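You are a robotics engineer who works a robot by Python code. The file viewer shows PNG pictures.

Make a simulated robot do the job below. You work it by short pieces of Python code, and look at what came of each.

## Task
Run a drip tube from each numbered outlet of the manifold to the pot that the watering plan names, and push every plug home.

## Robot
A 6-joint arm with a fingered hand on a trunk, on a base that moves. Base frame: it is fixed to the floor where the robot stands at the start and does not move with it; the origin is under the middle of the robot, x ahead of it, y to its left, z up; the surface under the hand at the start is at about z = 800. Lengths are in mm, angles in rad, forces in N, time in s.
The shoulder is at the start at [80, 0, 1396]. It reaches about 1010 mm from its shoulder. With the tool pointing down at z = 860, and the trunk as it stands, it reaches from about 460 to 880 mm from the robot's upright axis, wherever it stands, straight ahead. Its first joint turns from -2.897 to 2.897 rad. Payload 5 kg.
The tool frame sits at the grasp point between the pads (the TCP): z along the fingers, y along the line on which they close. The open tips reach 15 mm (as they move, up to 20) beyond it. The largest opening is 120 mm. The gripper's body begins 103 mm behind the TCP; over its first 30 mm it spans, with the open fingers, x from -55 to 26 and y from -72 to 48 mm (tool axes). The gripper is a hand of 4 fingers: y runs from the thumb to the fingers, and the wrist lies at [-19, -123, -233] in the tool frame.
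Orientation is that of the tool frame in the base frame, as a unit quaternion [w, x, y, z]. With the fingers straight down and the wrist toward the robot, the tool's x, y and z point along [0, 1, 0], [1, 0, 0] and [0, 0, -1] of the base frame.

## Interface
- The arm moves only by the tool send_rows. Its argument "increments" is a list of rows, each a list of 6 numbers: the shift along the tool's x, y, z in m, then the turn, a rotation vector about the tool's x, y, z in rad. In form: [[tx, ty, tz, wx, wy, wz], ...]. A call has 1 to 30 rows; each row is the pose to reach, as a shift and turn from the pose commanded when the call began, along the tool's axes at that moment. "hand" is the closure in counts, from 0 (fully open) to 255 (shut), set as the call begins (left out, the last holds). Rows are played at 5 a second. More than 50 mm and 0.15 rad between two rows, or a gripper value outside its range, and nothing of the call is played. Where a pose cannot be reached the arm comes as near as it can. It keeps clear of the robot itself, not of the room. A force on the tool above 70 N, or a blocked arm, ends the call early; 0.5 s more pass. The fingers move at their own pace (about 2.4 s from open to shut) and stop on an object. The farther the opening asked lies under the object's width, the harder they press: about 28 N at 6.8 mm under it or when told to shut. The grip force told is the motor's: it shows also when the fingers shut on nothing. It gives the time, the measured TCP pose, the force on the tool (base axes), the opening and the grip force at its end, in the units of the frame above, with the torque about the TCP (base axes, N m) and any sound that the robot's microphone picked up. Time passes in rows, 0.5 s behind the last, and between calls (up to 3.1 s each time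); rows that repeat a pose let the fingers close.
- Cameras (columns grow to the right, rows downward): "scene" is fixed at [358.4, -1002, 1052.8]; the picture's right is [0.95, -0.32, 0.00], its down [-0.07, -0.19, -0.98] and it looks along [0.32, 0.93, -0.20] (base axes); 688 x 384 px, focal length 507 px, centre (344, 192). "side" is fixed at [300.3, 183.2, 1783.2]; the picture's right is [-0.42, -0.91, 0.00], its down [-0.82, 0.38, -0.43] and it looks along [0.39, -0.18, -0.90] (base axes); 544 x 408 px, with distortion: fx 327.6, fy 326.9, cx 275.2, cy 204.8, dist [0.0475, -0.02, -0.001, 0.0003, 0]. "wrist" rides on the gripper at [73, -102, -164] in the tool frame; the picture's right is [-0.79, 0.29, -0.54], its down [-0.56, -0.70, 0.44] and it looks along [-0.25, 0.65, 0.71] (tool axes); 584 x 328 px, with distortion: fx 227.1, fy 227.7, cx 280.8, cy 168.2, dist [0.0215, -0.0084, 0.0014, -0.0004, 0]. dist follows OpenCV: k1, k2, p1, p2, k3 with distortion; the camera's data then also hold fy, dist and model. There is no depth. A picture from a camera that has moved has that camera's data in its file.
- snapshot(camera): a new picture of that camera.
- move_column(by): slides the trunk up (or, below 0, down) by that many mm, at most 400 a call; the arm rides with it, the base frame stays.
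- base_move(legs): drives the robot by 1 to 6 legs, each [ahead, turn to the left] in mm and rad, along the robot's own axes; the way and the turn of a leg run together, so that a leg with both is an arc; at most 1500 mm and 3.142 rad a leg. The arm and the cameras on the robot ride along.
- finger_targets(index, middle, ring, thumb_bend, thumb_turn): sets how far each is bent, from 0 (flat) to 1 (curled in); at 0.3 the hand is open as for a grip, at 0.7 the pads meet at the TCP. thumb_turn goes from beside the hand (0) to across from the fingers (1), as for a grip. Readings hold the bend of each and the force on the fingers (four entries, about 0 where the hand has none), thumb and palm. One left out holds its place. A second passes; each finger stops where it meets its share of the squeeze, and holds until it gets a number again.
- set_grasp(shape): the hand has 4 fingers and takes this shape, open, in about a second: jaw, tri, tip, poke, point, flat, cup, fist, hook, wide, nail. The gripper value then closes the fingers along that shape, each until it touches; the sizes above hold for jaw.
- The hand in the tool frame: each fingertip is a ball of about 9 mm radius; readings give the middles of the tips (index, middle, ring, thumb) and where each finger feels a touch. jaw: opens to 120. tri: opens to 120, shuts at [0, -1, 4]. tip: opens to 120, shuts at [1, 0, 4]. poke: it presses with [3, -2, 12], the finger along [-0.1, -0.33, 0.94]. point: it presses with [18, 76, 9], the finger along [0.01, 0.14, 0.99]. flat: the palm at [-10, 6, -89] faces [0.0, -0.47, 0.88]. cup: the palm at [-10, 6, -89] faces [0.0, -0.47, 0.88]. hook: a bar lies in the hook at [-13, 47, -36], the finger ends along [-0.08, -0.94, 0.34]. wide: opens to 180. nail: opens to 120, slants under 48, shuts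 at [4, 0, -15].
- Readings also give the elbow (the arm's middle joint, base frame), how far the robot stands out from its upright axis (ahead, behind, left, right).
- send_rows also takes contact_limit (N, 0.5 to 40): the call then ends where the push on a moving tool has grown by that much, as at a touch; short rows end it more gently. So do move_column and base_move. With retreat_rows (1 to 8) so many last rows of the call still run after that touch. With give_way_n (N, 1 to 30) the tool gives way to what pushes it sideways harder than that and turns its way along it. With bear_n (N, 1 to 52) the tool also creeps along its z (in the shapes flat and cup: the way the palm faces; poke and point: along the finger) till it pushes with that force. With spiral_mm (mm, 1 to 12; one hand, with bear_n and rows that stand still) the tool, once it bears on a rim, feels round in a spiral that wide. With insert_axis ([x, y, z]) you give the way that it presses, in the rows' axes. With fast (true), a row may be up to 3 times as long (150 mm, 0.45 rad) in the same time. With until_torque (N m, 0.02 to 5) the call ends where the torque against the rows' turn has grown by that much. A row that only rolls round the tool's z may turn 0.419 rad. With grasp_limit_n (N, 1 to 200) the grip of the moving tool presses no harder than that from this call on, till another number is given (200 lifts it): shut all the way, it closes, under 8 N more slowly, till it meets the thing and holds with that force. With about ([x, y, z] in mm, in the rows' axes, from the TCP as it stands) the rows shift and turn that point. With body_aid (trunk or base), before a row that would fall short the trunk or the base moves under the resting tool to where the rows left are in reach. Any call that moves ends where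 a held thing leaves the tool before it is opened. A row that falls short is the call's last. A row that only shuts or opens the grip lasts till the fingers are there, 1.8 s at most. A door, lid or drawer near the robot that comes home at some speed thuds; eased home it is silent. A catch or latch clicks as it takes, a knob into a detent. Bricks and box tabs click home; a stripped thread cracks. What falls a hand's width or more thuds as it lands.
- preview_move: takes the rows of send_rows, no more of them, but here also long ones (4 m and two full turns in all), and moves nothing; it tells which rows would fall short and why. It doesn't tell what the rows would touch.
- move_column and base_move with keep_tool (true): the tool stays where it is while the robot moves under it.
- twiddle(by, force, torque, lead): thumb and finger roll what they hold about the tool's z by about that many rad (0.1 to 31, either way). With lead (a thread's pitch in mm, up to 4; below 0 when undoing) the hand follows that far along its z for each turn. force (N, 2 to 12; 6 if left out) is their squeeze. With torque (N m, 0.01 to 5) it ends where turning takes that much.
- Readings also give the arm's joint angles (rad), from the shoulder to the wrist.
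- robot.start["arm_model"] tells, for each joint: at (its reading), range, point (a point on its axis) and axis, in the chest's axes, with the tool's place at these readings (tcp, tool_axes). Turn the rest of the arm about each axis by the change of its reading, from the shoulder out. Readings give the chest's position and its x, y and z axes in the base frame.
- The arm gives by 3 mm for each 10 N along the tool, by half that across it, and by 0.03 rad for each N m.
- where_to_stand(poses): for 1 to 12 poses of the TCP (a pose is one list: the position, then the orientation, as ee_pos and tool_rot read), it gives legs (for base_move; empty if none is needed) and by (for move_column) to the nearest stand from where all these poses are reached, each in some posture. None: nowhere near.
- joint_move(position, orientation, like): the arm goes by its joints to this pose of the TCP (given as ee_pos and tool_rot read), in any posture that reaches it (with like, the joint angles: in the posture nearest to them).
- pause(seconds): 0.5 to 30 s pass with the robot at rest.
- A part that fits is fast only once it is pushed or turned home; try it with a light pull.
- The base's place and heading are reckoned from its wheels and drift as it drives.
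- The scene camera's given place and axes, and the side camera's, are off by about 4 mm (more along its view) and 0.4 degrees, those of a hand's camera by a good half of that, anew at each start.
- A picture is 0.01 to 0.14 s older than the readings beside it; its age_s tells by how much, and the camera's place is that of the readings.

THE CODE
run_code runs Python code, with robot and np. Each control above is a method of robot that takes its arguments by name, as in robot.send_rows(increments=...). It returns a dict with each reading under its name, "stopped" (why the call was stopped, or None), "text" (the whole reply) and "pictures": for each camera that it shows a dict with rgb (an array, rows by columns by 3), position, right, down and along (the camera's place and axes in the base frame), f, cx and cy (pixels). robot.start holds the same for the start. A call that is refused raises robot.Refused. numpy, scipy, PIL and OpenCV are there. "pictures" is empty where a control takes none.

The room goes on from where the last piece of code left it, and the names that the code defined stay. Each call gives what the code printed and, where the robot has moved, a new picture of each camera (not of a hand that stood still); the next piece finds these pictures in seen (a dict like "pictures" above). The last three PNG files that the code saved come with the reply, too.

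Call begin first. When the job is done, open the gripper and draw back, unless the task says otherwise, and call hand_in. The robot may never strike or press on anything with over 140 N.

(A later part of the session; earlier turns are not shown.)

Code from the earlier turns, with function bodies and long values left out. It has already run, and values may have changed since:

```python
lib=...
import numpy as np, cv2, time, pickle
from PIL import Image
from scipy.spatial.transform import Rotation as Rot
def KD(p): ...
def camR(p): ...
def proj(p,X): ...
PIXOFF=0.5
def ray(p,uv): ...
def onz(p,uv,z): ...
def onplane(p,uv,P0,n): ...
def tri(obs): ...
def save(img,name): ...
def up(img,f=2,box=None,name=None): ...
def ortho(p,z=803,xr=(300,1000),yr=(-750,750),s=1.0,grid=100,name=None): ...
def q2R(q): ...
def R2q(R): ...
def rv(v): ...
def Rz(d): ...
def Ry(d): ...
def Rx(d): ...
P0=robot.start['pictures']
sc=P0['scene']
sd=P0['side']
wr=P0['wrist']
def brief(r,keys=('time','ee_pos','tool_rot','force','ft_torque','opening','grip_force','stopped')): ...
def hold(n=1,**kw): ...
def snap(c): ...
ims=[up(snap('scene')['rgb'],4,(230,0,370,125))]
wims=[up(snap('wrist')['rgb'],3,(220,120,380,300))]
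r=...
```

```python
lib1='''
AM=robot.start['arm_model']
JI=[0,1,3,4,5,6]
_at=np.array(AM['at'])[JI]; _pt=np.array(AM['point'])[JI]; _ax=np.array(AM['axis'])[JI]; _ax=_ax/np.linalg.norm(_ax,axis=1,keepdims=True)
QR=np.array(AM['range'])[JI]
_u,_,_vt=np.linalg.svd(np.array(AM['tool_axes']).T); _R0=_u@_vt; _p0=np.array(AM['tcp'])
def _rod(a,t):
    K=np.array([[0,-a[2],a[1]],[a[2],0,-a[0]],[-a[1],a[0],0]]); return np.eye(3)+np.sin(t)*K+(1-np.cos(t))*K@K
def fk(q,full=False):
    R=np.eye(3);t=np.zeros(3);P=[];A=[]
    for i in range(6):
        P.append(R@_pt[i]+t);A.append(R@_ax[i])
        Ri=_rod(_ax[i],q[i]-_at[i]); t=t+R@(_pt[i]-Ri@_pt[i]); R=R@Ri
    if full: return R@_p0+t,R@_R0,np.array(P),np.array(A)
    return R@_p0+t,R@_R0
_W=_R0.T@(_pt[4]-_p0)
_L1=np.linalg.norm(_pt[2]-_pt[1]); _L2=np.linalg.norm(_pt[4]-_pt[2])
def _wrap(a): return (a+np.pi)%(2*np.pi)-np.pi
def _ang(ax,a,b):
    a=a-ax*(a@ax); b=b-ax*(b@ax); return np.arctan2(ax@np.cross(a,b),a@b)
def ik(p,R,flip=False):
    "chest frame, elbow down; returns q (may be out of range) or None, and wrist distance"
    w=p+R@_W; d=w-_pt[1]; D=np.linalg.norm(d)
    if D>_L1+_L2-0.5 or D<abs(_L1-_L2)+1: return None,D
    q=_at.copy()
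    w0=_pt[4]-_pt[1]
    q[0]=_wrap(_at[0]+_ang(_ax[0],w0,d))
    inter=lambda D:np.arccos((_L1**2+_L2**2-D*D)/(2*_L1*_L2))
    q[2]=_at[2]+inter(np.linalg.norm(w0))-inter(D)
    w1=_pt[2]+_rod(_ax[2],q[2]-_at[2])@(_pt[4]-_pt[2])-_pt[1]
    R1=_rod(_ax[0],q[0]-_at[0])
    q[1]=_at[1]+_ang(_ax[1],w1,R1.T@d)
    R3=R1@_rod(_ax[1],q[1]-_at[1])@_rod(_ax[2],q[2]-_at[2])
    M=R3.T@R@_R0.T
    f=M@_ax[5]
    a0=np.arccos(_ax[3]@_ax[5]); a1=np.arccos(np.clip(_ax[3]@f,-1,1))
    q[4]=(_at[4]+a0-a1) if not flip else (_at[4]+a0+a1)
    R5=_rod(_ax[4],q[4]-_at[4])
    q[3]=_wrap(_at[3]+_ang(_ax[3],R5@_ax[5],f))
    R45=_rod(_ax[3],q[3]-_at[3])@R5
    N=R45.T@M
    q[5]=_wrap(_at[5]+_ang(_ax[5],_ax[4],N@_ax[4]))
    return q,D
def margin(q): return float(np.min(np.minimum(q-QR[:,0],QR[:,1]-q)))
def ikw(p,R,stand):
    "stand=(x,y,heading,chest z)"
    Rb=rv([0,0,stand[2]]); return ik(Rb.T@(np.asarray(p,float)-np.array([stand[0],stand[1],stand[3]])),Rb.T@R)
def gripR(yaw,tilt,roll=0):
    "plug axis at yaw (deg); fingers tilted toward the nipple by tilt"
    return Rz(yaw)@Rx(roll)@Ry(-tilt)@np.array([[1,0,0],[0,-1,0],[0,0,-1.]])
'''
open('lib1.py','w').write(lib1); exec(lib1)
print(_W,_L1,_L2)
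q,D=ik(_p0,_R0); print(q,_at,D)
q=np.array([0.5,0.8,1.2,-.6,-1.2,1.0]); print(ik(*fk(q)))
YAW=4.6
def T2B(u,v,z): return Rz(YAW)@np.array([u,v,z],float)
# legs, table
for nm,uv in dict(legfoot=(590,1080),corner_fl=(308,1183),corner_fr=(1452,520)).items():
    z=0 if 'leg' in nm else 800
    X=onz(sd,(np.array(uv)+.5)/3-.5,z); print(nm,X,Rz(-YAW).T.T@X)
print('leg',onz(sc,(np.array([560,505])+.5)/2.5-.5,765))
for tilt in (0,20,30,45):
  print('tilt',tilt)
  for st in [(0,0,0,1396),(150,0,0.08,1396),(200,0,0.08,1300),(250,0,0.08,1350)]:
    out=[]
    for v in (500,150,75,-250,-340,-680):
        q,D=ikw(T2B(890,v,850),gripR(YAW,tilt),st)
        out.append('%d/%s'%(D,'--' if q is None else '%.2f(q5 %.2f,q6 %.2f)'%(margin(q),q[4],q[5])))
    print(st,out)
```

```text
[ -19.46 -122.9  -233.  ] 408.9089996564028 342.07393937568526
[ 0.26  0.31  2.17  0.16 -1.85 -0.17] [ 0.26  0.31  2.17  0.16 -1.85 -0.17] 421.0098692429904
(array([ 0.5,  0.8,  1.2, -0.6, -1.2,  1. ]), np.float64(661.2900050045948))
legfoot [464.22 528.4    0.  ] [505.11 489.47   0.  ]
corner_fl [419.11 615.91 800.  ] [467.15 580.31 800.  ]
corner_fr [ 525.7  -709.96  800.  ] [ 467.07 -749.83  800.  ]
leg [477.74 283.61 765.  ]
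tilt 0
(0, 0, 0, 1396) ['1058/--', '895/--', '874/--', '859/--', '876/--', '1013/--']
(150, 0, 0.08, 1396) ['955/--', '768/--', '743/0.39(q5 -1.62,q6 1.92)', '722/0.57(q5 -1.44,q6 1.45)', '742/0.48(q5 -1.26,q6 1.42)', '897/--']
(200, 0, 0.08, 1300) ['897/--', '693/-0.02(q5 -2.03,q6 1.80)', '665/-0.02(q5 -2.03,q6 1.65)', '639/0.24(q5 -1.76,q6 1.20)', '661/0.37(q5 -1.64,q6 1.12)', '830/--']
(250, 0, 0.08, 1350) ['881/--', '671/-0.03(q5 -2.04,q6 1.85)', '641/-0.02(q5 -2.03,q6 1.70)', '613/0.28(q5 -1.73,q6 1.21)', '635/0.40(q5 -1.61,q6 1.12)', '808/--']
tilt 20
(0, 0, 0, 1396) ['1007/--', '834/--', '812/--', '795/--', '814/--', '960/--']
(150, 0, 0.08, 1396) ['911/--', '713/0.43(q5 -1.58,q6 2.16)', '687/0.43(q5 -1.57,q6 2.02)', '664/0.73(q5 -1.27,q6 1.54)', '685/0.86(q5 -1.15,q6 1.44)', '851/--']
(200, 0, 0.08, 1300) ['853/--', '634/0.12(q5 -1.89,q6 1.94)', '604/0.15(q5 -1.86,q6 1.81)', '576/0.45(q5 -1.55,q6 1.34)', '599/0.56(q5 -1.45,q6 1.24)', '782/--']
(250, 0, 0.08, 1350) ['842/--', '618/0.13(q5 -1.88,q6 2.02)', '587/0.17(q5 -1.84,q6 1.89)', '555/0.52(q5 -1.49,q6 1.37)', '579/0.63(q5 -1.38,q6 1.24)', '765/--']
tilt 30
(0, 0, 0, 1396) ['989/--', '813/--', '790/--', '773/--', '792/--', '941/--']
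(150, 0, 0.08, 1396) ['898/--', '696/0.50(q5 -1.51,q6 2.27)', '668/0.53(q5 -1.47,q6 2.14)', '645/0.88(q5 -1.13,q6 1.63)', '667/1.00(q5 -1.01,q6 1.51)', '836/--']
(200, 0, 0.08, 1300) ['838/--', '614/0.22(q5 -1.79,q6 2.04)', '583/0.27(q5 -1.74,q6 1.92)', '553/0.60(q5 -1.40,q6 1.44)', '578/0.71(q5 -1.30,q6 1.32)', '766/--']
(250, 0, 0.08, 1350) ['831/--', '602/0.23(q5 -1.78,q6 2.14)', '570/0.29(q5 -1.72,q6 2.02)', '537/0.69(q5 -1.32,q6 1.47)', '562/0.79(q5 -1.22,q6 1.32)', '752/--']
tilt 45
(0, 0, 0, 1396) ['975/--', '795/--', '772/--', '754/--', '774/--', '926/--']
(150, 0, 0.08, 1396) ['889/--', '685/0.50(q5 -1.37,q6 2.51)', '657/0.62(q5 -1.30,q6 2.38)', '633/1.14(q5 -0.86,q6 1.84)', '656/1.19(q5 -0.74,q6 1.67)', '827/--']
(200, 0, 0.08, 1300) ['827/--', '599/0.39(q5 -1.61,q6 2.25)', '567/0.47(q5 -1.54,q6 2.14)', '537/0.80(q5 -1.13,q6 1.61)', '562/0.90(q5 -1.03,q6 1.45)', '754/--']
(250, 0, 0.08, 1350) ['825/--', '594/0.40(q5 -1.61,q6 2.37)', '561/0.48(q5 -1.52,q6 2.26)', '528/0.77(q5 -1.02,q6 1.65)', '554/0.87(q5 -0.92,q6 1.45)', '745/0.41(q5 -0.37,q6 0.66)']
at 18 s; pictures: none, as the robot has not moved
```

```python
lib2='''
S={}
LOG=[]
def upd(r):
    global S
    S=r
    extra=[l for l in r['text'].split('\\n') if l.split(':')[0] not in KNOWN]
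    r['extra']=extra
    if r['stopped'] or extra: print('   >>',r['stopped'],extra)
    LOG.append({k:v for k,v in r.items() if k not in('pictures','text')})
    return r
KNOWN={'time','ee_pos','tool_rot','force','mean force','ft_torque','opening','grip_force','shape','bend','finger forces','fingertips','joint angles','elbow',"joints allow a turn about the tool's z of",'trunk travel left (down, up)','robot x, y, heading','stands out','chest position','chest axes'}
def pose(r=None):
    r=r or S
    return np.array(r['ee_pos'],float),q2R(r['tool_rot'])
def stand(r=None):
    r=r or S
    c=r['chest position'];a=r['chest axes'][0]
    return (c[0],c[1],float(np.arctan2(a[1],a[0])),c[2])
def rows(inc,**kw): return upd(robot.send_rows(increments=[[float(x) for x in i] for i in inc],**kw))
def hold(n=1,**kw): return rows([[0]*6]*n,**kw)
def interp(p0,R0,p1,R1,step,rstep,ease=True):
    w=Rot.from_matrix(R0.T@R1).as_rotvec()
    n=int(max(1,np.ceil(np.linalg.norm(p1-p0)/step),np.ceil(np.linalg.norm(w)/rstep)))
    return [(p0+(p1-p0)*i/n,R0@rv(w*i/n)) for i in range(1,n+1)]
def check(path,st=None,mm=0.03):
    st=st or stand(); qp=None; worst=9
    for p,R in path:
        q,D=ikw(p,R,st)
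        if q is None: return -1,'reach D=%d at %s'%(D,p)
        m=margin(q)
        if m<mm: return m-1e-6 if m<0 else -1e-3,'limit q=%s at %s'%(q,p)
        if abs(q[4])<0.15: return -1,'singular at %s'%p
        if qp is not None and np.abs(q-qp).max()>1.0: return -1,'jump at %s'%p
        qp=q; worst=min(worst,m)
    return worst,'ok'
def mkpath(wps,step=35,rstep=0.11,start=None):
    p0,R0=start or pose(); path=[]
    for p,R in wps:
        p=np.asarray(p,float); R=R0 if R is None else R
        path+=interp(p0,R0,p,R,step,rstep); p0,R0=p,R
    return path
def runpath(path,**kw):
    pr,Rr=pose()
    while path:
        seg,path=path[:29],path[29:]
        inc=[np.r_[Rr.T@(p-pr)/1000,Rot.from_matrix(Rr.T@R).as_rotvec()] for p,R in seg]
        r=rows(inc,**kw)
        if r['stopped']: return r
        pr,Rr=seg[-1]
    return r
def go(*wps,step=35,rstep=0.11,force=False,**kw):
    path=mkpath(wps,step,rstep)
    m,why=check(path)
    if m<0 and not force: raise RuntimeError('path: '+why)
    return runpath(path,**kw)
def goto(p,R=None,**kw): return go((p,R),**kw)
def settle(p,R,tol=0.5,n=2,**kw):
    for i in range(n):
        p0,R0=pose()
        if np.linalg.norm(p0-p)<tol and np.linalg.norm(Rot.from_matrix(R0.T@R).as_rotvec())<0.006: break
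        goto(p,R,**kw)
def rel(d,step=10,**kw):
    "shift by d (base axes, mm) from the commanded pose"
    d=np.asarray(d,float); p,R=pose(); n=int(max(1,np.ceil(np.linalg.norm(d)/step)))
    return rows([np.r_[R.T@d*i/n/1000,0,0,0] for i in range(1,n+1)],**kw)
def column(z):
    by=z-S['chest position'][2]
    if abs(by)>3: return upd(robot.move_column(by=float(by)))
def snap(c):
    r=robot.snapshot(camera=c); p=r['pictures'][c]
    if 'ee_pos' in r: p['pose']=pose(r); p['tips']=np.array(r['fingertips']); p['q']=r['joint angles']
    else: p['pose']=pose(); p['tips']=np.array(S['fingertips']); p['q']=S['joint angles']
    return p
def st_():
    p,R=pose(); print('t',S['time'],'p',p,'F',S['force'],'open',S['opening'],'grip',S['grip_force'],'q',S['joint angles'],'stand',np.array(stand()))
'''
open('lib2.py','w').write(lib2); exec(lib2)
upd(robot.set_grasp(shape='tip')); hold(3,hand=150)
print(robot.snapshot(camera='wrist').keys())
cands=[((700,60,980),gripR(90,0)),((720,-120,960),gripR(70,0)),((700,-330,960),gripR(60,10)),((700,-150,980),gripR(20,30)),((720,80,960),gripR(20,30)),((640,300,980),gripR(90,0)),((620,400,980),gripR(120,0))]
prev=pose()
for p,R in cands:
    path=mkpath([(p,R)],start=prev); print(p,check(path),ikw(p,R,stand())); prev=path[-1]
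```

```text
dict_keys(['stopped', 'text', 'taken', 'pictures'])
(700, 60, 980) (0.2078144240668507, 'ok') (array([-0.08,  0.43,  1.78, -0.05, -1.56,  0.07]), np.float64(532.2565585486186))
(720, -120, 960) (0.4524888010186843, 'ok') (array([ 0.18,  0.46,  1.65, -0.1 , -1.48,  0.14]), np.float64(565.478626221682))
(700, -330, 960) (0.5422737896316625, 'ok') (array([ 0.58,  0.58,  1.42,  0.18, -1.36,  0.02]), np.float64(617.7986136241522))
(700, -150, 980) (0.5990784918778798, 'ok') (array([ 0.17,  0.29,  1.86, -0.33, -1.41,  1.15]), np.float64(512.3584662281903))
(720, 80, 960) (0.4906396833202995, 'ok') (array([-0.31,  0.35,  1.7 , -0.63, -1.52,  1.56]), np.float64(553.605801660299))
(640, 300, 980) (0.3974492130022762, 'ok') (array([-0.57,  0.47,  1.71, -0.33, -1.61,  0.46]), np.float64(551.5510348083772))
(620, 400, 980) (0.42447896012071706, 'ok') (array([-0.63,  0.53,  1.6 , -0.06, -1.49,  0.09]), np.float64(578.3244848872371))
at 21 s; pictures: scene, wrist, side
```

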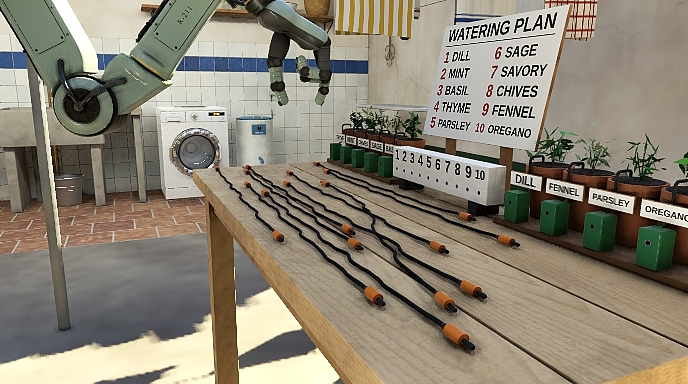

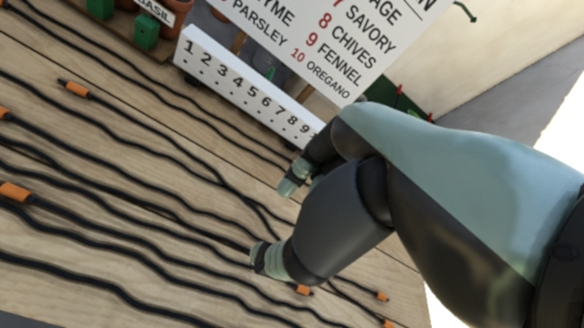

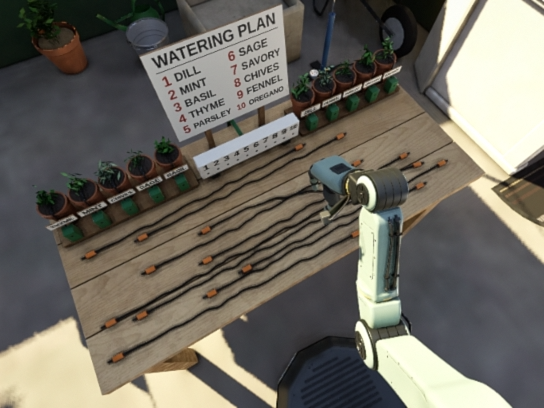

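```python
SUR=[]
cands=[((700,60,980),gripR(90,0)),((760,-120,920),gripR(90,0)),((700,-330,960),gripR(60,10)),((720,-430,930),gripR(80,10)),((700,-150,980),gripR(20,30)),((740,-50,930),gripR(50,15)),((720,80,960),gripR(20,30)),((720,240,930),gripR(80,0)),((640,300,980),gripR(90,0)),((620,400,980),gripR(120,0))]
for p,R in cands:
    goto(p,R); hold(2)
    w=snap('wrist'); SUR.append(w)
    pp,RR=pose()
    q,D=ikw(pp,RR,stand())
    print(pp,np.array(p)-pp,Rot.from_matrix(RR.T@R).as_rotvec()*1000,'dq',(q-np.array(S['joint angles'])[JI])*1000,S['chest position'],'cam',RR.T@(w['position']-pp),(camR(w)@RR)[2]*1000)
def mosaic(ims,nc):
    ims=list(ims)
    while len(ims)%nc: ims.append(np.zeros_like(ims[0]))
    return np.vstack([np.hstack(ims[i:i+nc]) for i in range(0,len(ims),nc)])
save(mosaic([w['rgb'] for w in SUR[:9]],3),'a.png')
```

```text
[700.2  62.2 977.9] [-0.2 -2.2  2.1] [0. 0. 0.] dq [ -1.11   2.93 -10.6   -0.22   7.57   2.67] [-0.7, 0.2, 1396.6] cam [  72.4 -102.8 -164.8] [-252.78  650.91  715.83]
[ 759.8 -120.5  924.3] [ 0.2  0.5 -4.3] [0. 0. 0.] dq [ 0.79 -1.86  3.15  0.32 -1.21  0.23] [-0.4, 0.4, 1396.1] cam [  72.7  -99.5 -164. ] [-251.67  654.3   713.13]
[ 700.  -333.6  956.9] [0.  3.6 3.1] [-1.41  0.37  2.18] dq [ 0.46 -1.72  3.19 -0.37 -0.91  0.61] [0.9, -0.4, 1395.2] cam [  73.69 -100.67 -165.53] [-252.04  653.1   714.09]
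[ 719.4 -426.4  930.5] [ 0.6 -3.6 -0.5] [-3.72 -1.4  -3.51] dq [-0.82 -6.62 12.24 -2.98 -6.35  2.03] [0.9, -0.9, 1395.2] cam [  72.96 -101.5  -165.35] [-250.03  655.16  712.92]
[ 701.  -151.2  981.9] [-1.   1.2 -1.9] [5.99 0.58 0.2 ] dq [-1.58  0.59  1.19 -2.3  -5.68  2.4 ] [0.8, -0.1, 1395.2] cam [  72.79 -101.76 -164.01] [-249.33  654.28  713.97]
[740.  -48.3 926.3] [ 0.  -1.7  3.7] [ 4.06 -3.9   2.83] dq [-4.77  0.64  1.43 -3.39 -3.15  5.23] [1.0, -0.3, 1395.2] cam [  71.2  -101.04 -164.03] [-252.74  652.54  714.36]
[718.4  78.8 962.9] [ 1.6  1.2 -2.9] [-1.36  1.56 -4.16] dq [-1.65  0.18  1.45 -1.92 -4.07 -0.28] [0.8, -0.0, 1395.2] cam [  73.67 -102.03 -164.9 ] [-251.04  653.94  713.68]
[720.8 238.9 931.1] [-0.8  1.1 -1.1] [-2.82  0.25  3.2 ] dq [-0.25  2.86 -1.7   0.07 -1.75 -2.36] [0.9, -0.1, 1395.2] cam [  74.07 -101.78 -163.83] [-250.04  653.44  714.49]
[637.5 301.5 978.3] [ 2.5 -1.5  1.7] [1.41 1.41 0.  ] dq [ 0.75  1.42  1.05  0.39 -4.07 -2.25] [0.4, -0.3, 1395.2] cam [  73.27 -102.17 -164.45] [-251.21  653.17  714.33]
[622.3 399.2 982.2] [-2.3  0.8 -2.2] [-0.27 -4.46 -4.49] dq [ 0.85  2.98  1.93  1.27 -4.    0.18] [0.6, -0.3, 1394.9] cam [  73.92 -100.93 -163.74] [-252.48  653.16  713.89]
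at 44 s; pictures: scene, wrist, side, a.png
```

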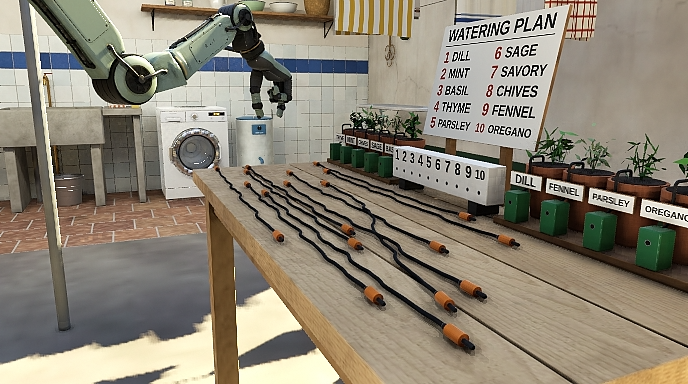

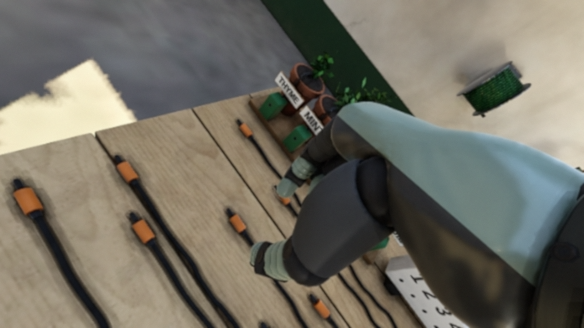

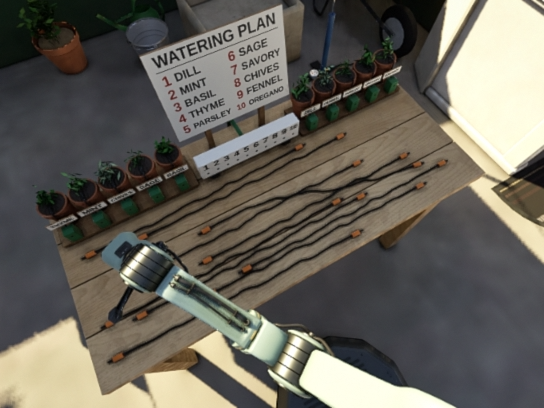

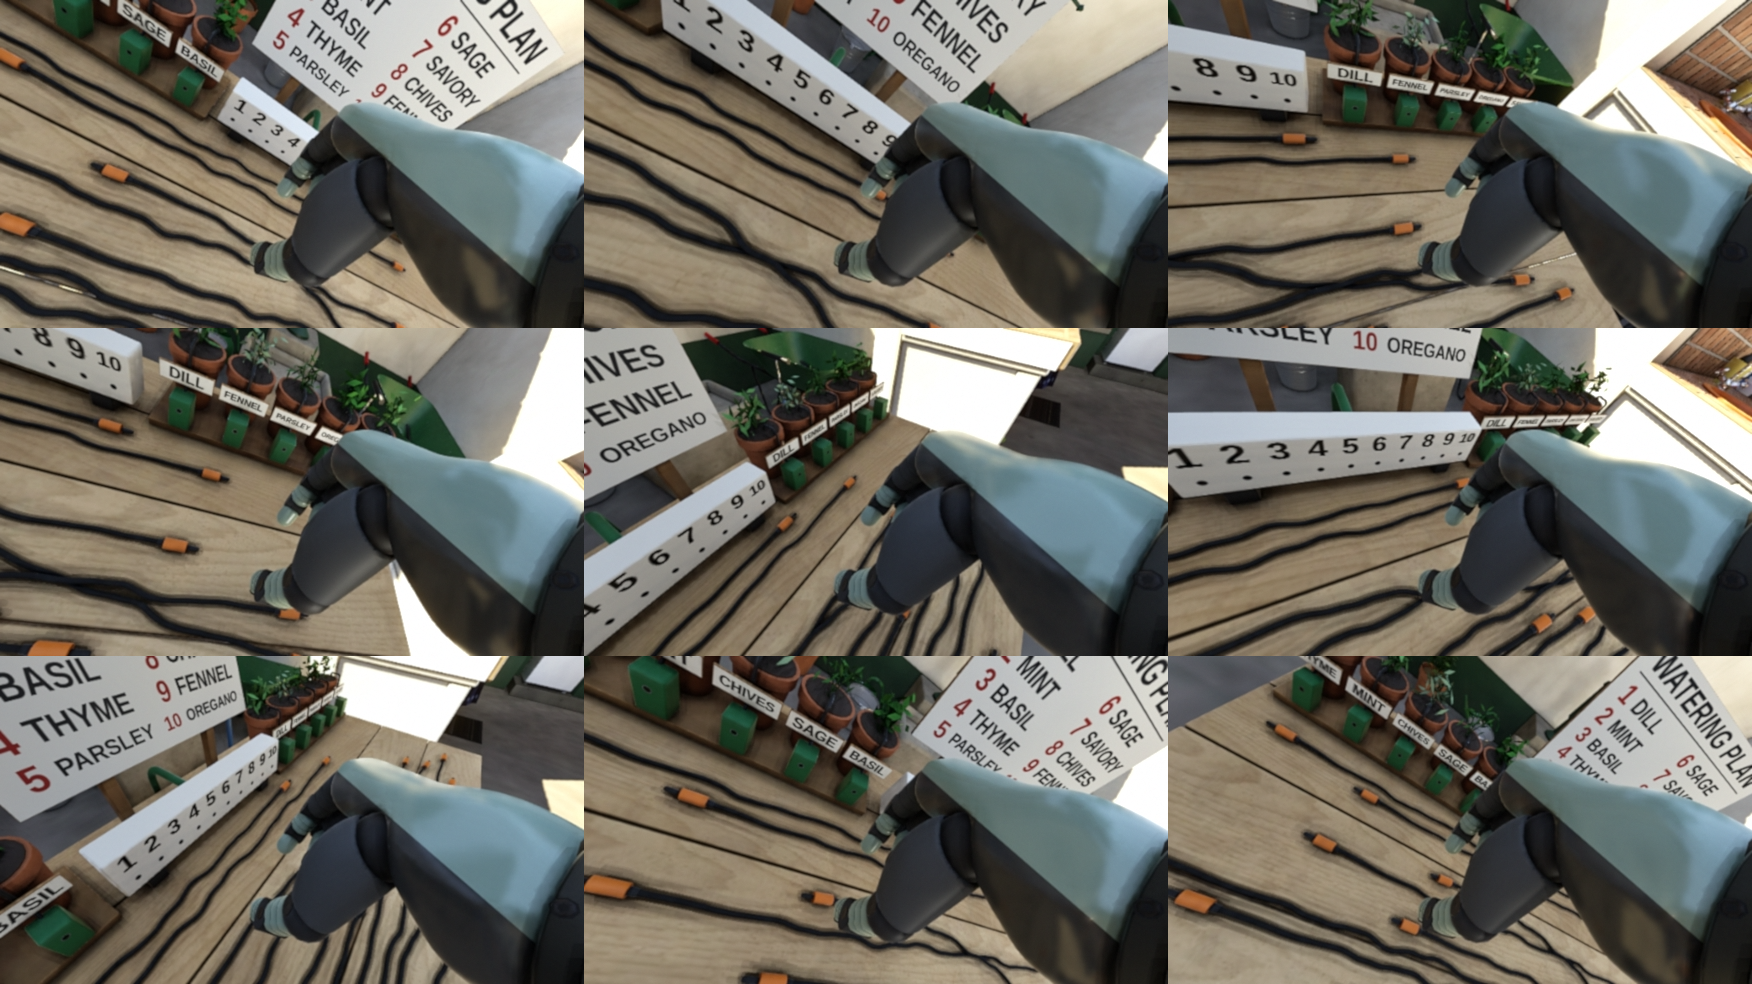

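```python
def fkw(r):
    q=np.array(r['joint angles'])[JI]; p,R=fk(q)
    A=np.array(r['chest axes']).T; u,_,vt=np.linalg.svd(A); A=u@vt
    return np.array(r['chest position'])+A@p,A@R
def rvec(R): return Rot.from_matrix(R).as_rotvec()
C=(np.array([589.6,-85.2,1031.7]),q2R([0,.707,.707,0]))
CM=[]
for i,(p,R) in enumerate(cands):
    rb=LOG[1+2*i]; ra=LOG[3+2*i]
    pb,Rb=pose(rb)
    C=(C[0]+C[1]@(Rb.T@(np.array(p)-pb)),C[1]@(Rb.T@R)); CM.append(C)
    pm,Rm=pose(ra); pf,Rf=fkw(ra); w=SUR[i]; w['fk']=(pf,Rf); w['cmd']=C
    print('meas-cmd',pm-C[0],rvec(Rm@C[1].T)*1000,'| fk-cmd',pf-C[0],rvec(Rf@C[1].T)*1000,'| cam-cmd',w['position']-C[0]-C[1]@[73.2,-101.6,-164.4], LOG[2+2*i]['ee_pos'])
print(robot.snapshot(camera='wrist')['text'])
ortho(seen['side'],name='o1.png',yr=(-750,700))
```

```text
meas-cmd [ 0.2  2.2 -2.1] [0. 0. 0.] | fk-cmd [-2.13  1.19 -0.51] [-1.29  0.02  0.84] | cam-cmd [-1.   1.4 -1.7] [700.0, 62.2, 978.1]
meas-cmd [0.  1.7 2.2] [0. 0. 0.] | fk-cmd [0.76 1.89 2.21] [-0.44  0.16  0.68] | cam-cmd [2.1 1.2 1.8] [759.7, -120.5, 924.4]
meas-cmd [ 0.  -1.9 -0.9] [0.18 1.06 2.39] | fk-cmd [ 0.55 -1.89 -1.13] [0.47 1.62 3.33] | cam-cmd [ 0.92 -2.31  0.39] [700.8, -334.0, 958.1]
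meas-cmd [-0.4   1.75 -0.44] [ 2.3   5.02 -0.42] | fk-cmd [0.67 0.56 0.  ] [ 3.7   3.07 -2.49] | cam-cmd [0.54 0.98 1.06] [719.1, -425.9, 930.2]
meas-cmd [0.97 0.45 2.2 ] [-2.86  3.75 -3.25] | fk-cmd [ 1.53 -0.16  2.04] [-4.22  1.2  -0.36] | cam-cmd [1.72 1.22 1.59] [701.0, -150.9, 981.7]
meas-cmd [ 1.1   1.87 -1.94] [-2.85 -2.32 -1.58] | fk-cmd [ 0.86 -0.59 -2.87] [-3.36 -2.12 -0.31] | cam-cmd [ 0.08  0.7  -3.2 ] [740.0, -47.8, 926.0]
meas-cmd [-0.38  0.8   0.55] [-0.33  0.26 -4.5 ] | fk-cmd [0.38 0.25 0.15] [ 0.56 -1.29 -3.35] | cam-cmd [0.07 1.55 1.2 ] [718.4, 79.0, 963.0]
meas-cmd [ 1.14 -0.31  1.6 ] [-0.09  3.08 -1.3 ] | fk-cmd [ 0.61 -0.86  0.5 ] [ 1.04  2.38 -2.91] | cam-cmd [1.73 0.7  1.29] [720.9, 239.1, 931.1]
meas-cmd [-1.13  1.29  0.14] [-1.5   1.67 -1.3 ] | fk-cmd [-1.1   1.75 -0.87] [-0.31  0.23 -1.47] | cam-cmd [-1.33  1.74  0.25] [637.6, 301.5, 978.2]
meas-cmd [1.3  0.52 2.22] [ 2.23  4.14 -5.79] | fk-cmd [ 0.78  0.3  -0.27] [ 0.43  4.21 -5.27] | cam-cmd [2.28 1.84 2.11] [622.4, 399.5, 982.2]
taken
at 44 s; pictures: o1.png
```

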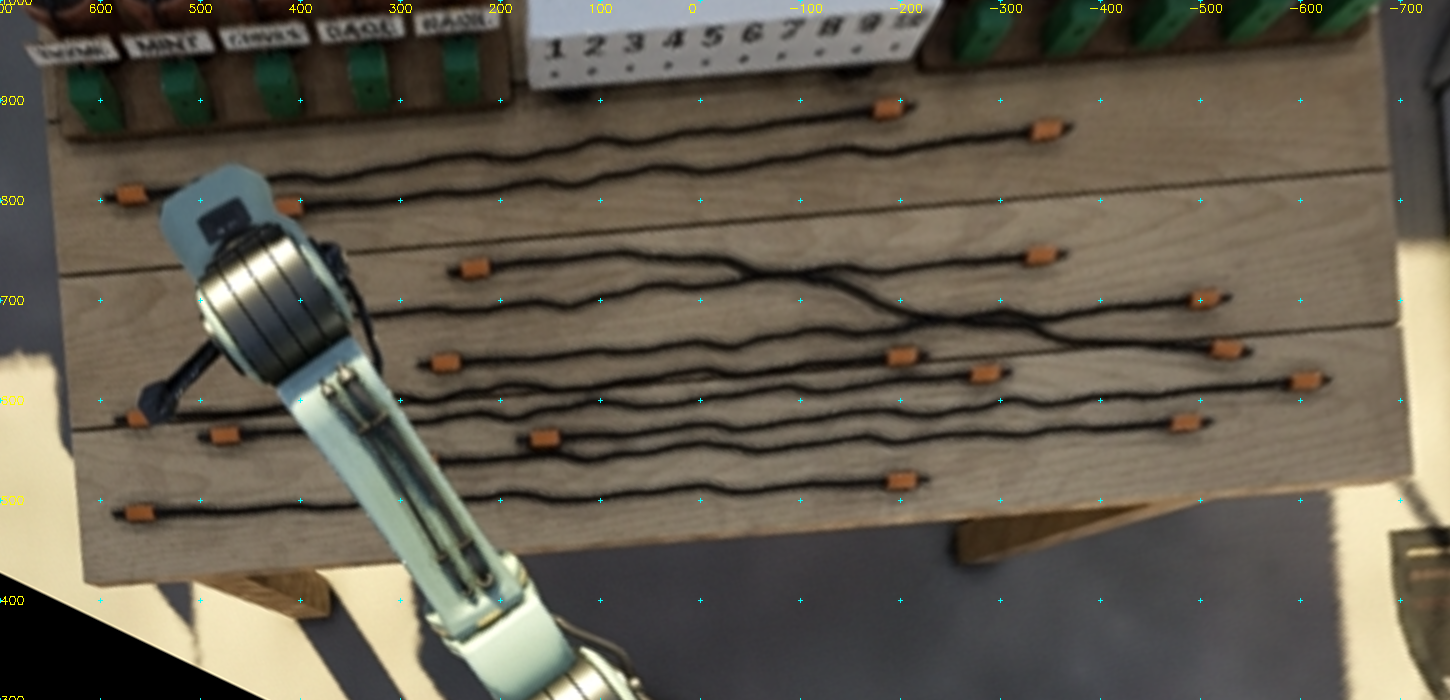

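```python
from scipy.optimize import least_squares
from scipy import ndimage as ndi
# static hand mask in the wrist picture
st=np.array([w['rgb'] for w in SUR]).astype(float)
HANDPOLY=np.array([[584,328],[430,328],[395,245],[345,285],[300,295],[250,280],[245,240],[275,235],[290,205],[272,200],[280,170],[315,125],[345,100],[380,98],[450,122],[520,130],[584,175]])
HM=np.zeros((328,584),np.uint8); cv2.fillPoly(HM,[HANDPOLY],1); HM=cv2.dilate(HM,np.ones((7,7),np.uint8))
def orange(img):
    f=img.astype(np.float32); r,g,b=f[...,0],f[...,1],f[...,2]
    return (r-b)/(r+g+b+30)   # plug ~0.4, wood ~0.13
def plugblobs(p,thr=0.27,minA=12):
    o=orange(p['rgb']); f=p['rgb'].astype(float)
    m=(o>thr)&(f[...,0]>95)
    lab,n=ndi.label(m); out=[]
    for i in range(1,n+1):
        ys,xs=np.nonzero(lab==i)
        if len(xs)<minA: continue
        out.append(dict(uv=np.array([xs.mean(),ys.mean()]),A=len(xs),xs=xs,ys=ys))
    return out
def darkdot(p,X,rad_mm=9,nrm=None,s=3.0,search=7):
    "dark dot on a vertical face near X (face normal yaw); returns pixel, contrast"
    a=Rz(YAW)@[0,1,0] if nrm is None else nrm; b=np.array([0,0,1.])
    g=np.arange(-rad_mm-search,rad_mm+search+.01,1/s)
    A,B=np.meshgrid(g,g); P=np.asarray(X)+A[...,None]*a+B[...,None]*b
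    uv=proj(p,P).astype(np.float32); H,W=p['rgb'].shape[:2]
    c=proj(p,X)
    if not(6<c[0]<W-7 and 6<c[1]<H-7): return None
    gray=p['rgb'][...,1].astype(np.float32)
    im=cv2.remap(gray,uv[...,0],uv[...,1],cv2.INTER_CUBIC,borderMode=cv2.BORDER_REPLICATE)
    d=(ndi.gaussian_filter(im,4.0*s)-ndi.gaussian_filter(im,1.8*s))/(ndi.gaussian_filter(im,4.0*s)+5)
    d2=np.where(A**2+B**2<search**2,d,-9); i,j=np.unravel_index(d2.argmax(),d.shape)
    if A[i,j]**2+B[i,j]**2>(search-0.7)**2: return None
    dj=0.5*(d[i,j-1]-d[i,j+1])/(d[i,j-1]-2*d[i,j]+d[i,j+1]); di=0.5*(d[i-1,j]-d[i+1,j])/(d[i-1,j]-2*d[i,j]+d[i+1,j])
    Xh=np.asarray(X)+(A[i,j]+dj/s)*a+(B[i,j]+di/s)*b
    return proj(p,Xh),float(d[i,j]),Xh
LM={}
h1=np.array([894.09,147.66,850.3]);h10=np.array([920.07,-175.58,850.88])
for i in range(10): LM['h%d'%(i+1)]=h1+(h10-h1)*i/9
for k,(y,x) in dict(AL=(568,805),AR=(-188,892),BL=(412,793),BR=(-347,870),CL=(225,732),CR=(-527,651),DL=(418,682),DR=(-342,745),EL=(254,637),ER=(-506,702),FL=(559,582),FR=(-202,644),GL=(475,565),GR=(-286,627),HL=(155,562),HR=(-607,619),IL=(276,538),IR=(-486,577),JL=(560,487),JR=(-202,519)).items():
    LM[k]=np.array([x-3,y,807.5])
sd2=seen['side']; sc2=seen['scene']
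VIEWS=SUR+[sd,sd2,sc2]
OBS=[]
for vi,p in enumerate(VIEWS):
    wrist=vi<len(SUR); bl=plugblobs(p); H,W=p['rgb'].shape[:2]
    for k,X in LM.items():
        c=proj(p,X)
        if not(5<c[0]<W-6 and 5<c[1]<H-6): continue
        if wrist and HM[int(c[1]),int(c[0])]: continue
        if k[0]=='h':
            r=darkdot(p,X)
            if r and r[1]>0.04: OBS.append((vi,k,r[0]))
        elif bl:
            b=min(bl,key=lambda b:np.linalg.norm(b['uv']-c))
            if np.linalg.norm(b['uv']-c)>(9 if wrist else 5): continue
            if b['xs'].min()<2 or b['ys'].min()<2 or b['xs'].max()>W-3 or b['ys'].max()>H-3: continue
            if wrist and HM[b['ys'],b['xs']].any(): continue
            OBS.append((vi,k,b['uv']))
print([sum(o[0]==i for o in OBS) for i in range(len(VIEWS))])
ims=[]
for vi in [1,2,5,7]:
    im=up(VIEWS[vi]['rgb'],2,(0,0,400,328))
    for v,k,uv in OBS:
        if v==vi: cv2.drawMarker(im,tuple(int(round(x)) for x in (uv+.5)*2-.5),(0,255,255),0,5,1)
    ims.append(im)
save(mosaic(ims,2),'a.png')
```

```text
[5, 8, 8, 7, 9, 11, 12, 1, 4, 8, 21, 22, 15]
at 44 s; pictures: a.png
```

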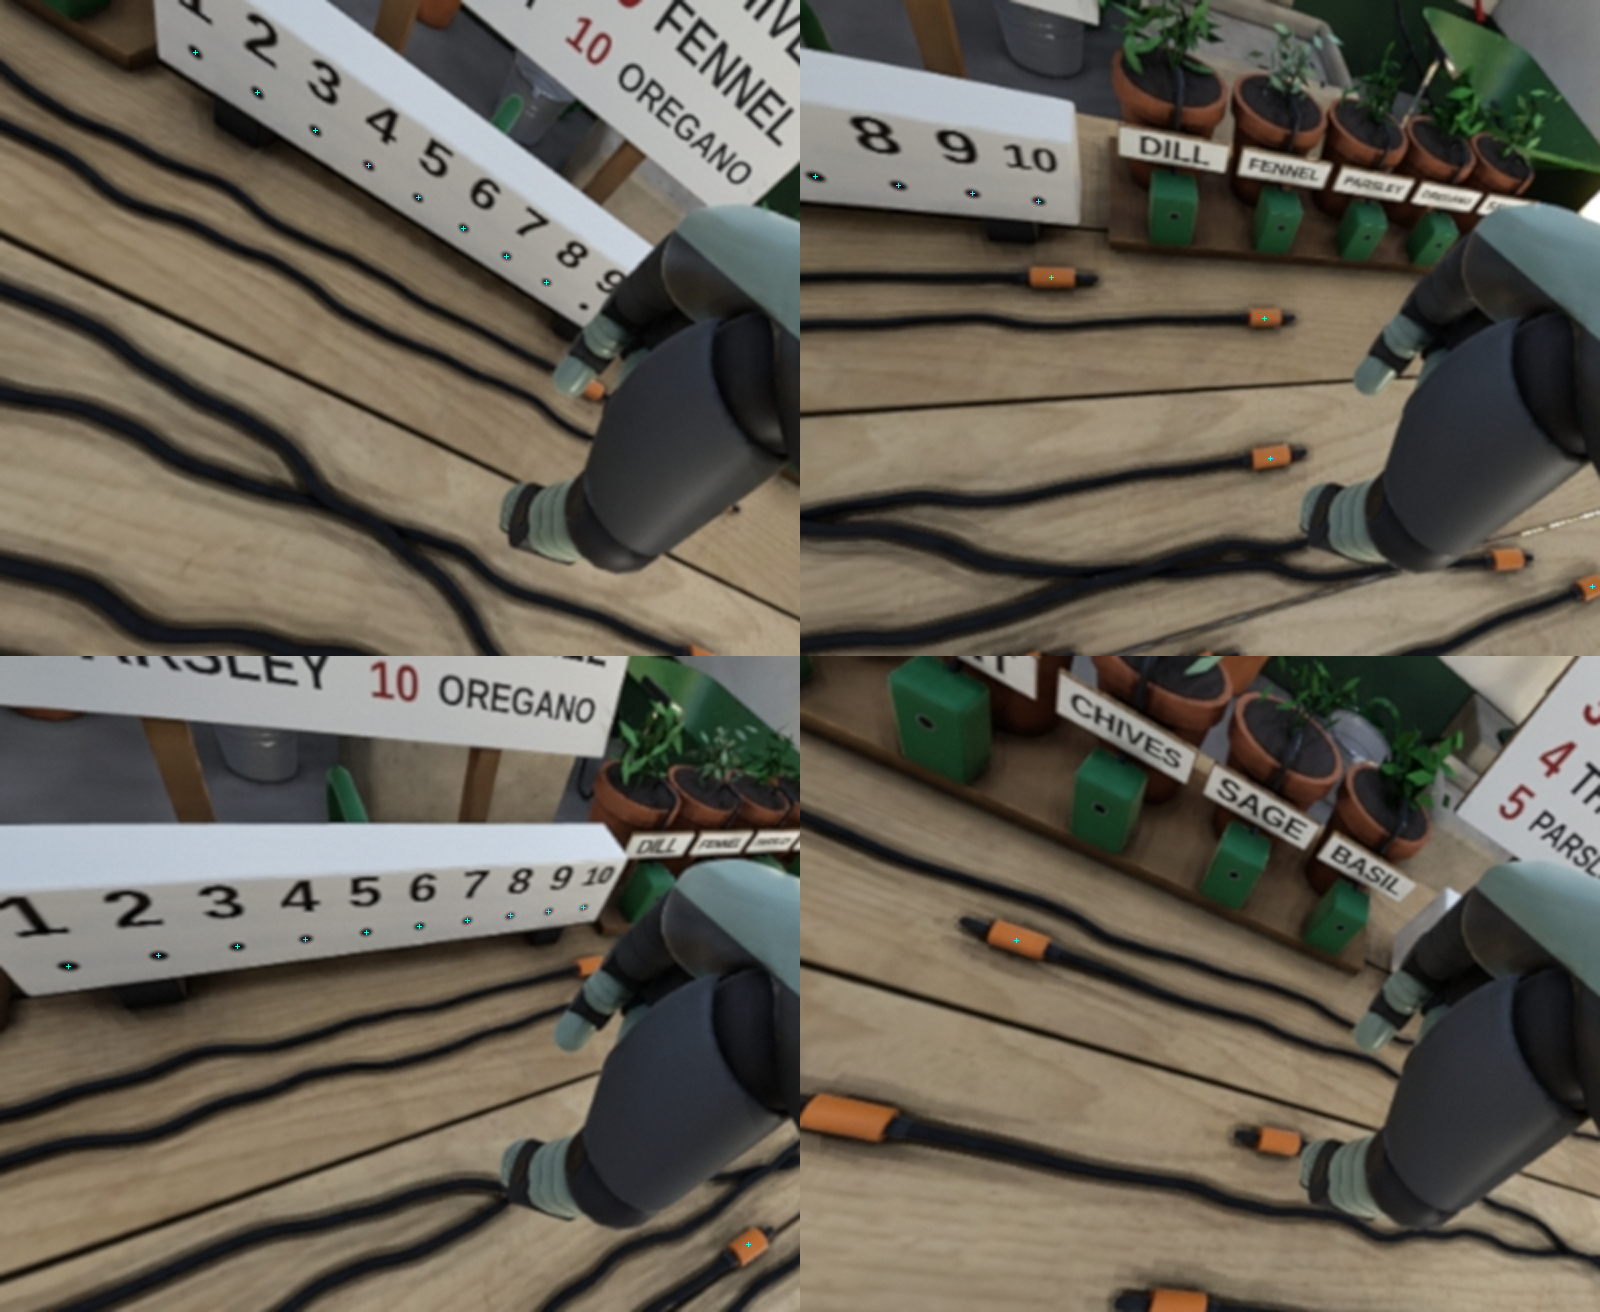

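```python
f2=lambda x,y,s=2:(np.array([x,y])+.5)/s-.5
X,e=tri([(VIEWS[2],f2(476,228)),(sc,f2(1368,533,2.5))]); print(X,Rz(-YAW)@X,e)
X,e=tri([(VIEWS[2],f2(562,237)),(sc,f2(1480,566,2.5))]); print(X,Rz(-YAW)@X,e)
X,e=tri([(VIEWS[2],f2(632,243)),(sc,f2(1619,607,2.5))]); print(X,Rz(-YAW)@X,e)
for n,uv in dict(MINT=(126,65),CHIVES=(299,152),SAGE=(434,219),BASIL=(540,272)).items():
    X=onz(VIEWS[7],f2(*uv),X[2]); print(n,X,Rz(-YAW)@X)
```

```text
[ 935.32 -347.23  849.14] [ 904.46 -421.13  849.14] [0.1, 0.11]
[ 942.65 -434.33  849.31] [ 904.78 -508.53  849.31] [0.17, 0.24]
[ 952.09 -520.41  848.92] [ 907.28 -595.09  848.92] [0.33, 0.54]
MINT [867.68 502.32 848.92] [905.17 431.11 848.92]
CHIVES [873.99 413.32 848.92] [904.32 341.9  848.92]
SAGE [881.35 324.04 848.92] [904.5  252.32 848.92]
BASIL [888.26 235.49 848.92] [904.29 163.5  848.92]
at 44 s; pictures: none, as the robot has not moved
```

```python
POTS=['THYME','MINT','CHIVES','SAGE','BASIL','DILL','FENNEL','PARSLEY','OREGANO','SAVORY']
for n,v in zip(POTS,[519,431,342,252,163.5,-333,-421,-508.5,-596,-684]): LM['p'+n]=T2B(904.5,v,849)
OBS=[o for o in OBS if o[1][0]!='p']
for vi,p in enumerate(VIEWS):
    if vi in(10,11): continue
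    for n in POTS:
        X=LM['p'+n]; c=proj(p,X); H,W=p['rgb'].shape[:2]
        if not(5<c[0]<W-6 and 5<c[1]<H-6): continue
        if vi<10 and HM[int(c[1]),int(c[0])]: continue
        d=p['position']-X
        if np.linalg.norm(d)>(520 if vi<10 else 1000) or -(d@(Rz(YAW)@[1,0,0]))/np.linalg.norm(d)<0.35: continue
        r=darkdot(p,X,search=6)
        if r and r[1]>0.05: OBS.append((vi,'p'+n,r[0])); 
print([(o[0],o[1]) for o in OBS if o[1][0]=='p'])
keys=[k for k in LM if sum(o[1]==k for o in OBS)>=2]
OB=[o for o in OBS if o[1] in keys]
# nominal camera in tool
Rct=np.mean([camR(w)@w['pose'][1] for w in SUR],0); u,_,vt=np.linalg.svd(Rct); Rct=u@vt
tct=np.mean([w['pose'][1].T@(w['position']-w['pose'][0]) for w in SUR],0)
print(Rct*1000,tct)
def setcam(p,pos,R):
    q=dict(p); q['position']=pos; q['right'],q['down'],q['along']=R; return q
def toolpose(w,mode):
    Rc=camR(w).T@Rct; pc=w['position']-Rc@tct
    L=dict(cam=(pc,Rc),meas=w['pose'],fk=w['fk'],cmd=w.get('cmd'))
    ms=mode.split('+')
    p=np.mean([L[m][0] for m in ms],0); R=Rot.from_matrix([L[m][1] for m in ms]).mean().as_matrix()
    return p,R
def BA(mode,sp=0.7,sr=0.002,fitpp=False):
    TP=[toolpose(w,mode) for w in SUR]; n=len(SUR)
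    def cams(x):
        out=[]
        for i,w in enumerate(SUR):
            e=x[18+6*i:24+6*i]; p=TP[i][0]+e[:3]; R=rv(e[3:]/1000)@TP[i][1]
            out.append(setcam(w,p+R@(tct+x[:3]),rv(x[3:6]/1000)@Rct@R.T))
        for p,o in((sd,6),(sd2,6),(sc2,12)):
            out.append(setcam(p,p['position']+x[o:o+3],rv(x[o+3:o+6]/1000)@camR(p)))
        return out
    def res(x):
        cs=cams(x); Xs=dict(zip(keys,x[18+6*n:].reshape(-1,3))); r=[]
        for vi in range(len(cs)):
            oo=[o for o in OB if o[0]==vi]
            if not oo: continue
            wt=np.array([1/0.15 if o[1][0] in'hp' else 1/0.35 for o in oo])
            r.append(((proj(cs[vi],[Xs[o[1]] for o in oo])-[o[2] for o in oo])*wt[:,None]).ravel())
        e=x[18:18+6*n].reshape(-1,6)
        r+=[(e[:,:3]/sp).ravel(),(e[:,3:]/1000/sr).ravel(),x[:3]/2.5,x[3:6]/4.5,x[6:9]/5,x[9:12]/7,x[12:15]/5,x[15:18]/7]
        return np.concatenate(r)
    x0=np.r_[np.zeros(18+6*n),np.array([LM[k] for k in keys]).ravel()]
    s=least_squares(res,x0,loss='soft_l1',f_scale=2)
    x=s.x; e=x[18:18+6*n].reshape(-1,6)
    print(mode,'cost %.1f'%s.cost,'wrist',x[:6],'pose dev',e.std(0))
    return x,dict(zip(keys,x[18+6*n:].reshape(-1,3))),cams(x),s
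for mode in ['cam','meas','fk','cmd','cam+meas+fk','cam+meas+fk+cmd']:
    x,Xs,cs,s=BA(mode)
```

```text
[(0, 'pCHIVES'), (0, 'pSAGE'), (0, 'pBASIL'), (2, 'pDILL'), (2, 'pFENNEL'), (3, 'pDILL'), (3, 'pFENNEL'), (3, 'pPARSLEY'), (4, 'pDILL'), (4, 'pFENNEL'), (6, 'pBASIL'), (7, 'pMINT'), (7, 'pCHIVES'), (7, 'pSAGE'), (7, 'pBASIL'), (8, 'pTHYME'), (8, 'pMINT'), (8, 'pCHIVES'), (8, 'pSAGE'), (9, 'pTHYME'), (9, 'pMINT'), (12, 'pDILL'), (12, 'pFENNEL'), (12, 'pPARSLEY'), (12, 'pOREGANO')]
[[-789.37  288.55 -541.88]
 [-560.11 -699.86  443.25]
 [-251.34  653.4   714.07]] [  73.07 -101.42 -164.46]
cam cost 42.4 wrist [-0.39  0.82  0.73 -0.19 -1.01 -0.45] pose dev [0.45 0.36 0.51 0.5  0.94 0.85]
meas cost 41.1 wrist [-1.44  0.95  0.3   0.77  0.66 -2.16] pose dev [0.51 0.39 0.2  0.76 0.47 0.71]
fk cost 42.6 wrist [-0.85  1.17  0.51  1.27 -1.32 -0.14] pose dev [0.28 0.56 0.42 0.35 0.58 1.01]
cmd cost 56.5 wrist [-0.    1.36  1.45  0.09 -1.89 -1.9 ] pose dev [0.57 0.59 0.84 1.42 1.32 1.48]
cam+meas+fk cost 37.0 wrist [-0.91  0.98  0.55  0.62 -0.55 -0.91] pose dev [0.25 0.29 0.28 0.31 0.38 0.58]
cam+meas+fk+cmd cost 36.9 wrist [-0.69  1.08  0.79  0.51 -0.89 -1.2 ] pose dev [0.21 0.29 0.22 0.49 0.38 0.5 ]
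at 44 s; pictures: none, as the robot has not moved
```

```python
x,Xs,cs,s=BA('cam+meas+fk',sp=0.5,sr=0.0013)
TCT=tct+x[:3]; RCT=rv(x[3:6]/1000)@Rct
CAL=dict(side=(cs[10]['position'],camR(cs[10])),scene=(cs[12]['position'],camR(cs[12])))
print(x[6:18])
H_=np.array([Xs['h%d'%i] for i in range(1,11)]); allh=np.array([v for k,v in Xs.items() if k[0] in 'hp'])
a=np.polyfit(allh[:,1],allh[:,0],1); print('yaw all',-np.degrees(np.arctan(a[0])),'manifold',-np.degrees(np.arctan(np.polyfit(H_[:,1],H_[:,0],1)[0])))
for k,v in Xs.items(): print(k,Rz(-YAW)@v)
pickle.dump(dict(TCT=TCT,RCT=RCT,tct=tct,Rct=Rct,CAL=CAL,Xs=Xs),open('cal.pkl','wb'))
# close looks at plugs
a=ortho(cs[7],z=807,xr=(770,810),yr=(370,460),s=12,grid=0)
b=ortho(cs[8],z=807,xr=(658,698),yr=(375,465),s=12,grid=0)
c=up(sc['rgb'],10,(400,310,508,358))
save(np.vstack([a,b,c]),'a.png')
```

```text
cam+meas+fk cost 39.6 wrist [-1.11  1.11  0.86  0.69 -0.17 -0.74] pose dev [0.23 0.23 0.26 0.21 0.29 0.48]
[ 2.32 -0.62  0.17  3.14 -1.82  1.98  4.3  -2.07 -2.61 -1.9   3.49  4.68]
yaw all 4.628475174654249 manifold 4.669722428599845
h1 [901.75  74.8  850.79]
h2 [901.9   38.88 850.67]
h3 [902.05   2.88 850.63]
h4 [902.   -33.24 850.73]
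h5 [902.02 -69.19 850.7 ]
h6 [ 902.03 -105.21  850.8 ]
h7 [ 902.17 -141.29  850.64]
h8 [ 902.25 -177.31  850.6 ]
h9 [ 902.19 -213.29  850.68]
h10 [ 902.16 -249.27  850.76]
AL [839.46 498.02 811.83]
AR [ 865.82 -254.98  810.82]
BL [817.01 345.2  809.77]
BR [ 832.41 -408.94  810.82]
CL [741.34 165.59 809.69]
CR [ 604.58 -574.44  804.93]
DL [708.79 360.07 806.4 ]
DR [ 710.13 -394.05  810.04]
EL [774.48 219.56 449.23]
FL [633.25 524.42 764.06]
FR [ 622.53 -249.54  809.97]
GL [597.25 425.08 809.34]
GR [ 598.83 -330.26  809.73]
HL [569.58 108.36 806.37]
JL [527.83 517.34 806.16]
JR [ 500.37 -240.36  809.63]
pTHYME [901.7  514.74 850.59]
pMINT [902.93 426.88 849.72]
pCHIVES [900.82 338.03 851.75]
pSAGE [900.8  250.39 851.96]
pBASIL [901.15 162.74 851.64]
pDILL [ 901.98 -337.13  850.78]
pFENNEL [ 901.92 -425.1   851.  ]
pPARSLEY [ 901.79 -512.79  851.2 ]
at 44 s; pictures: a.png
```

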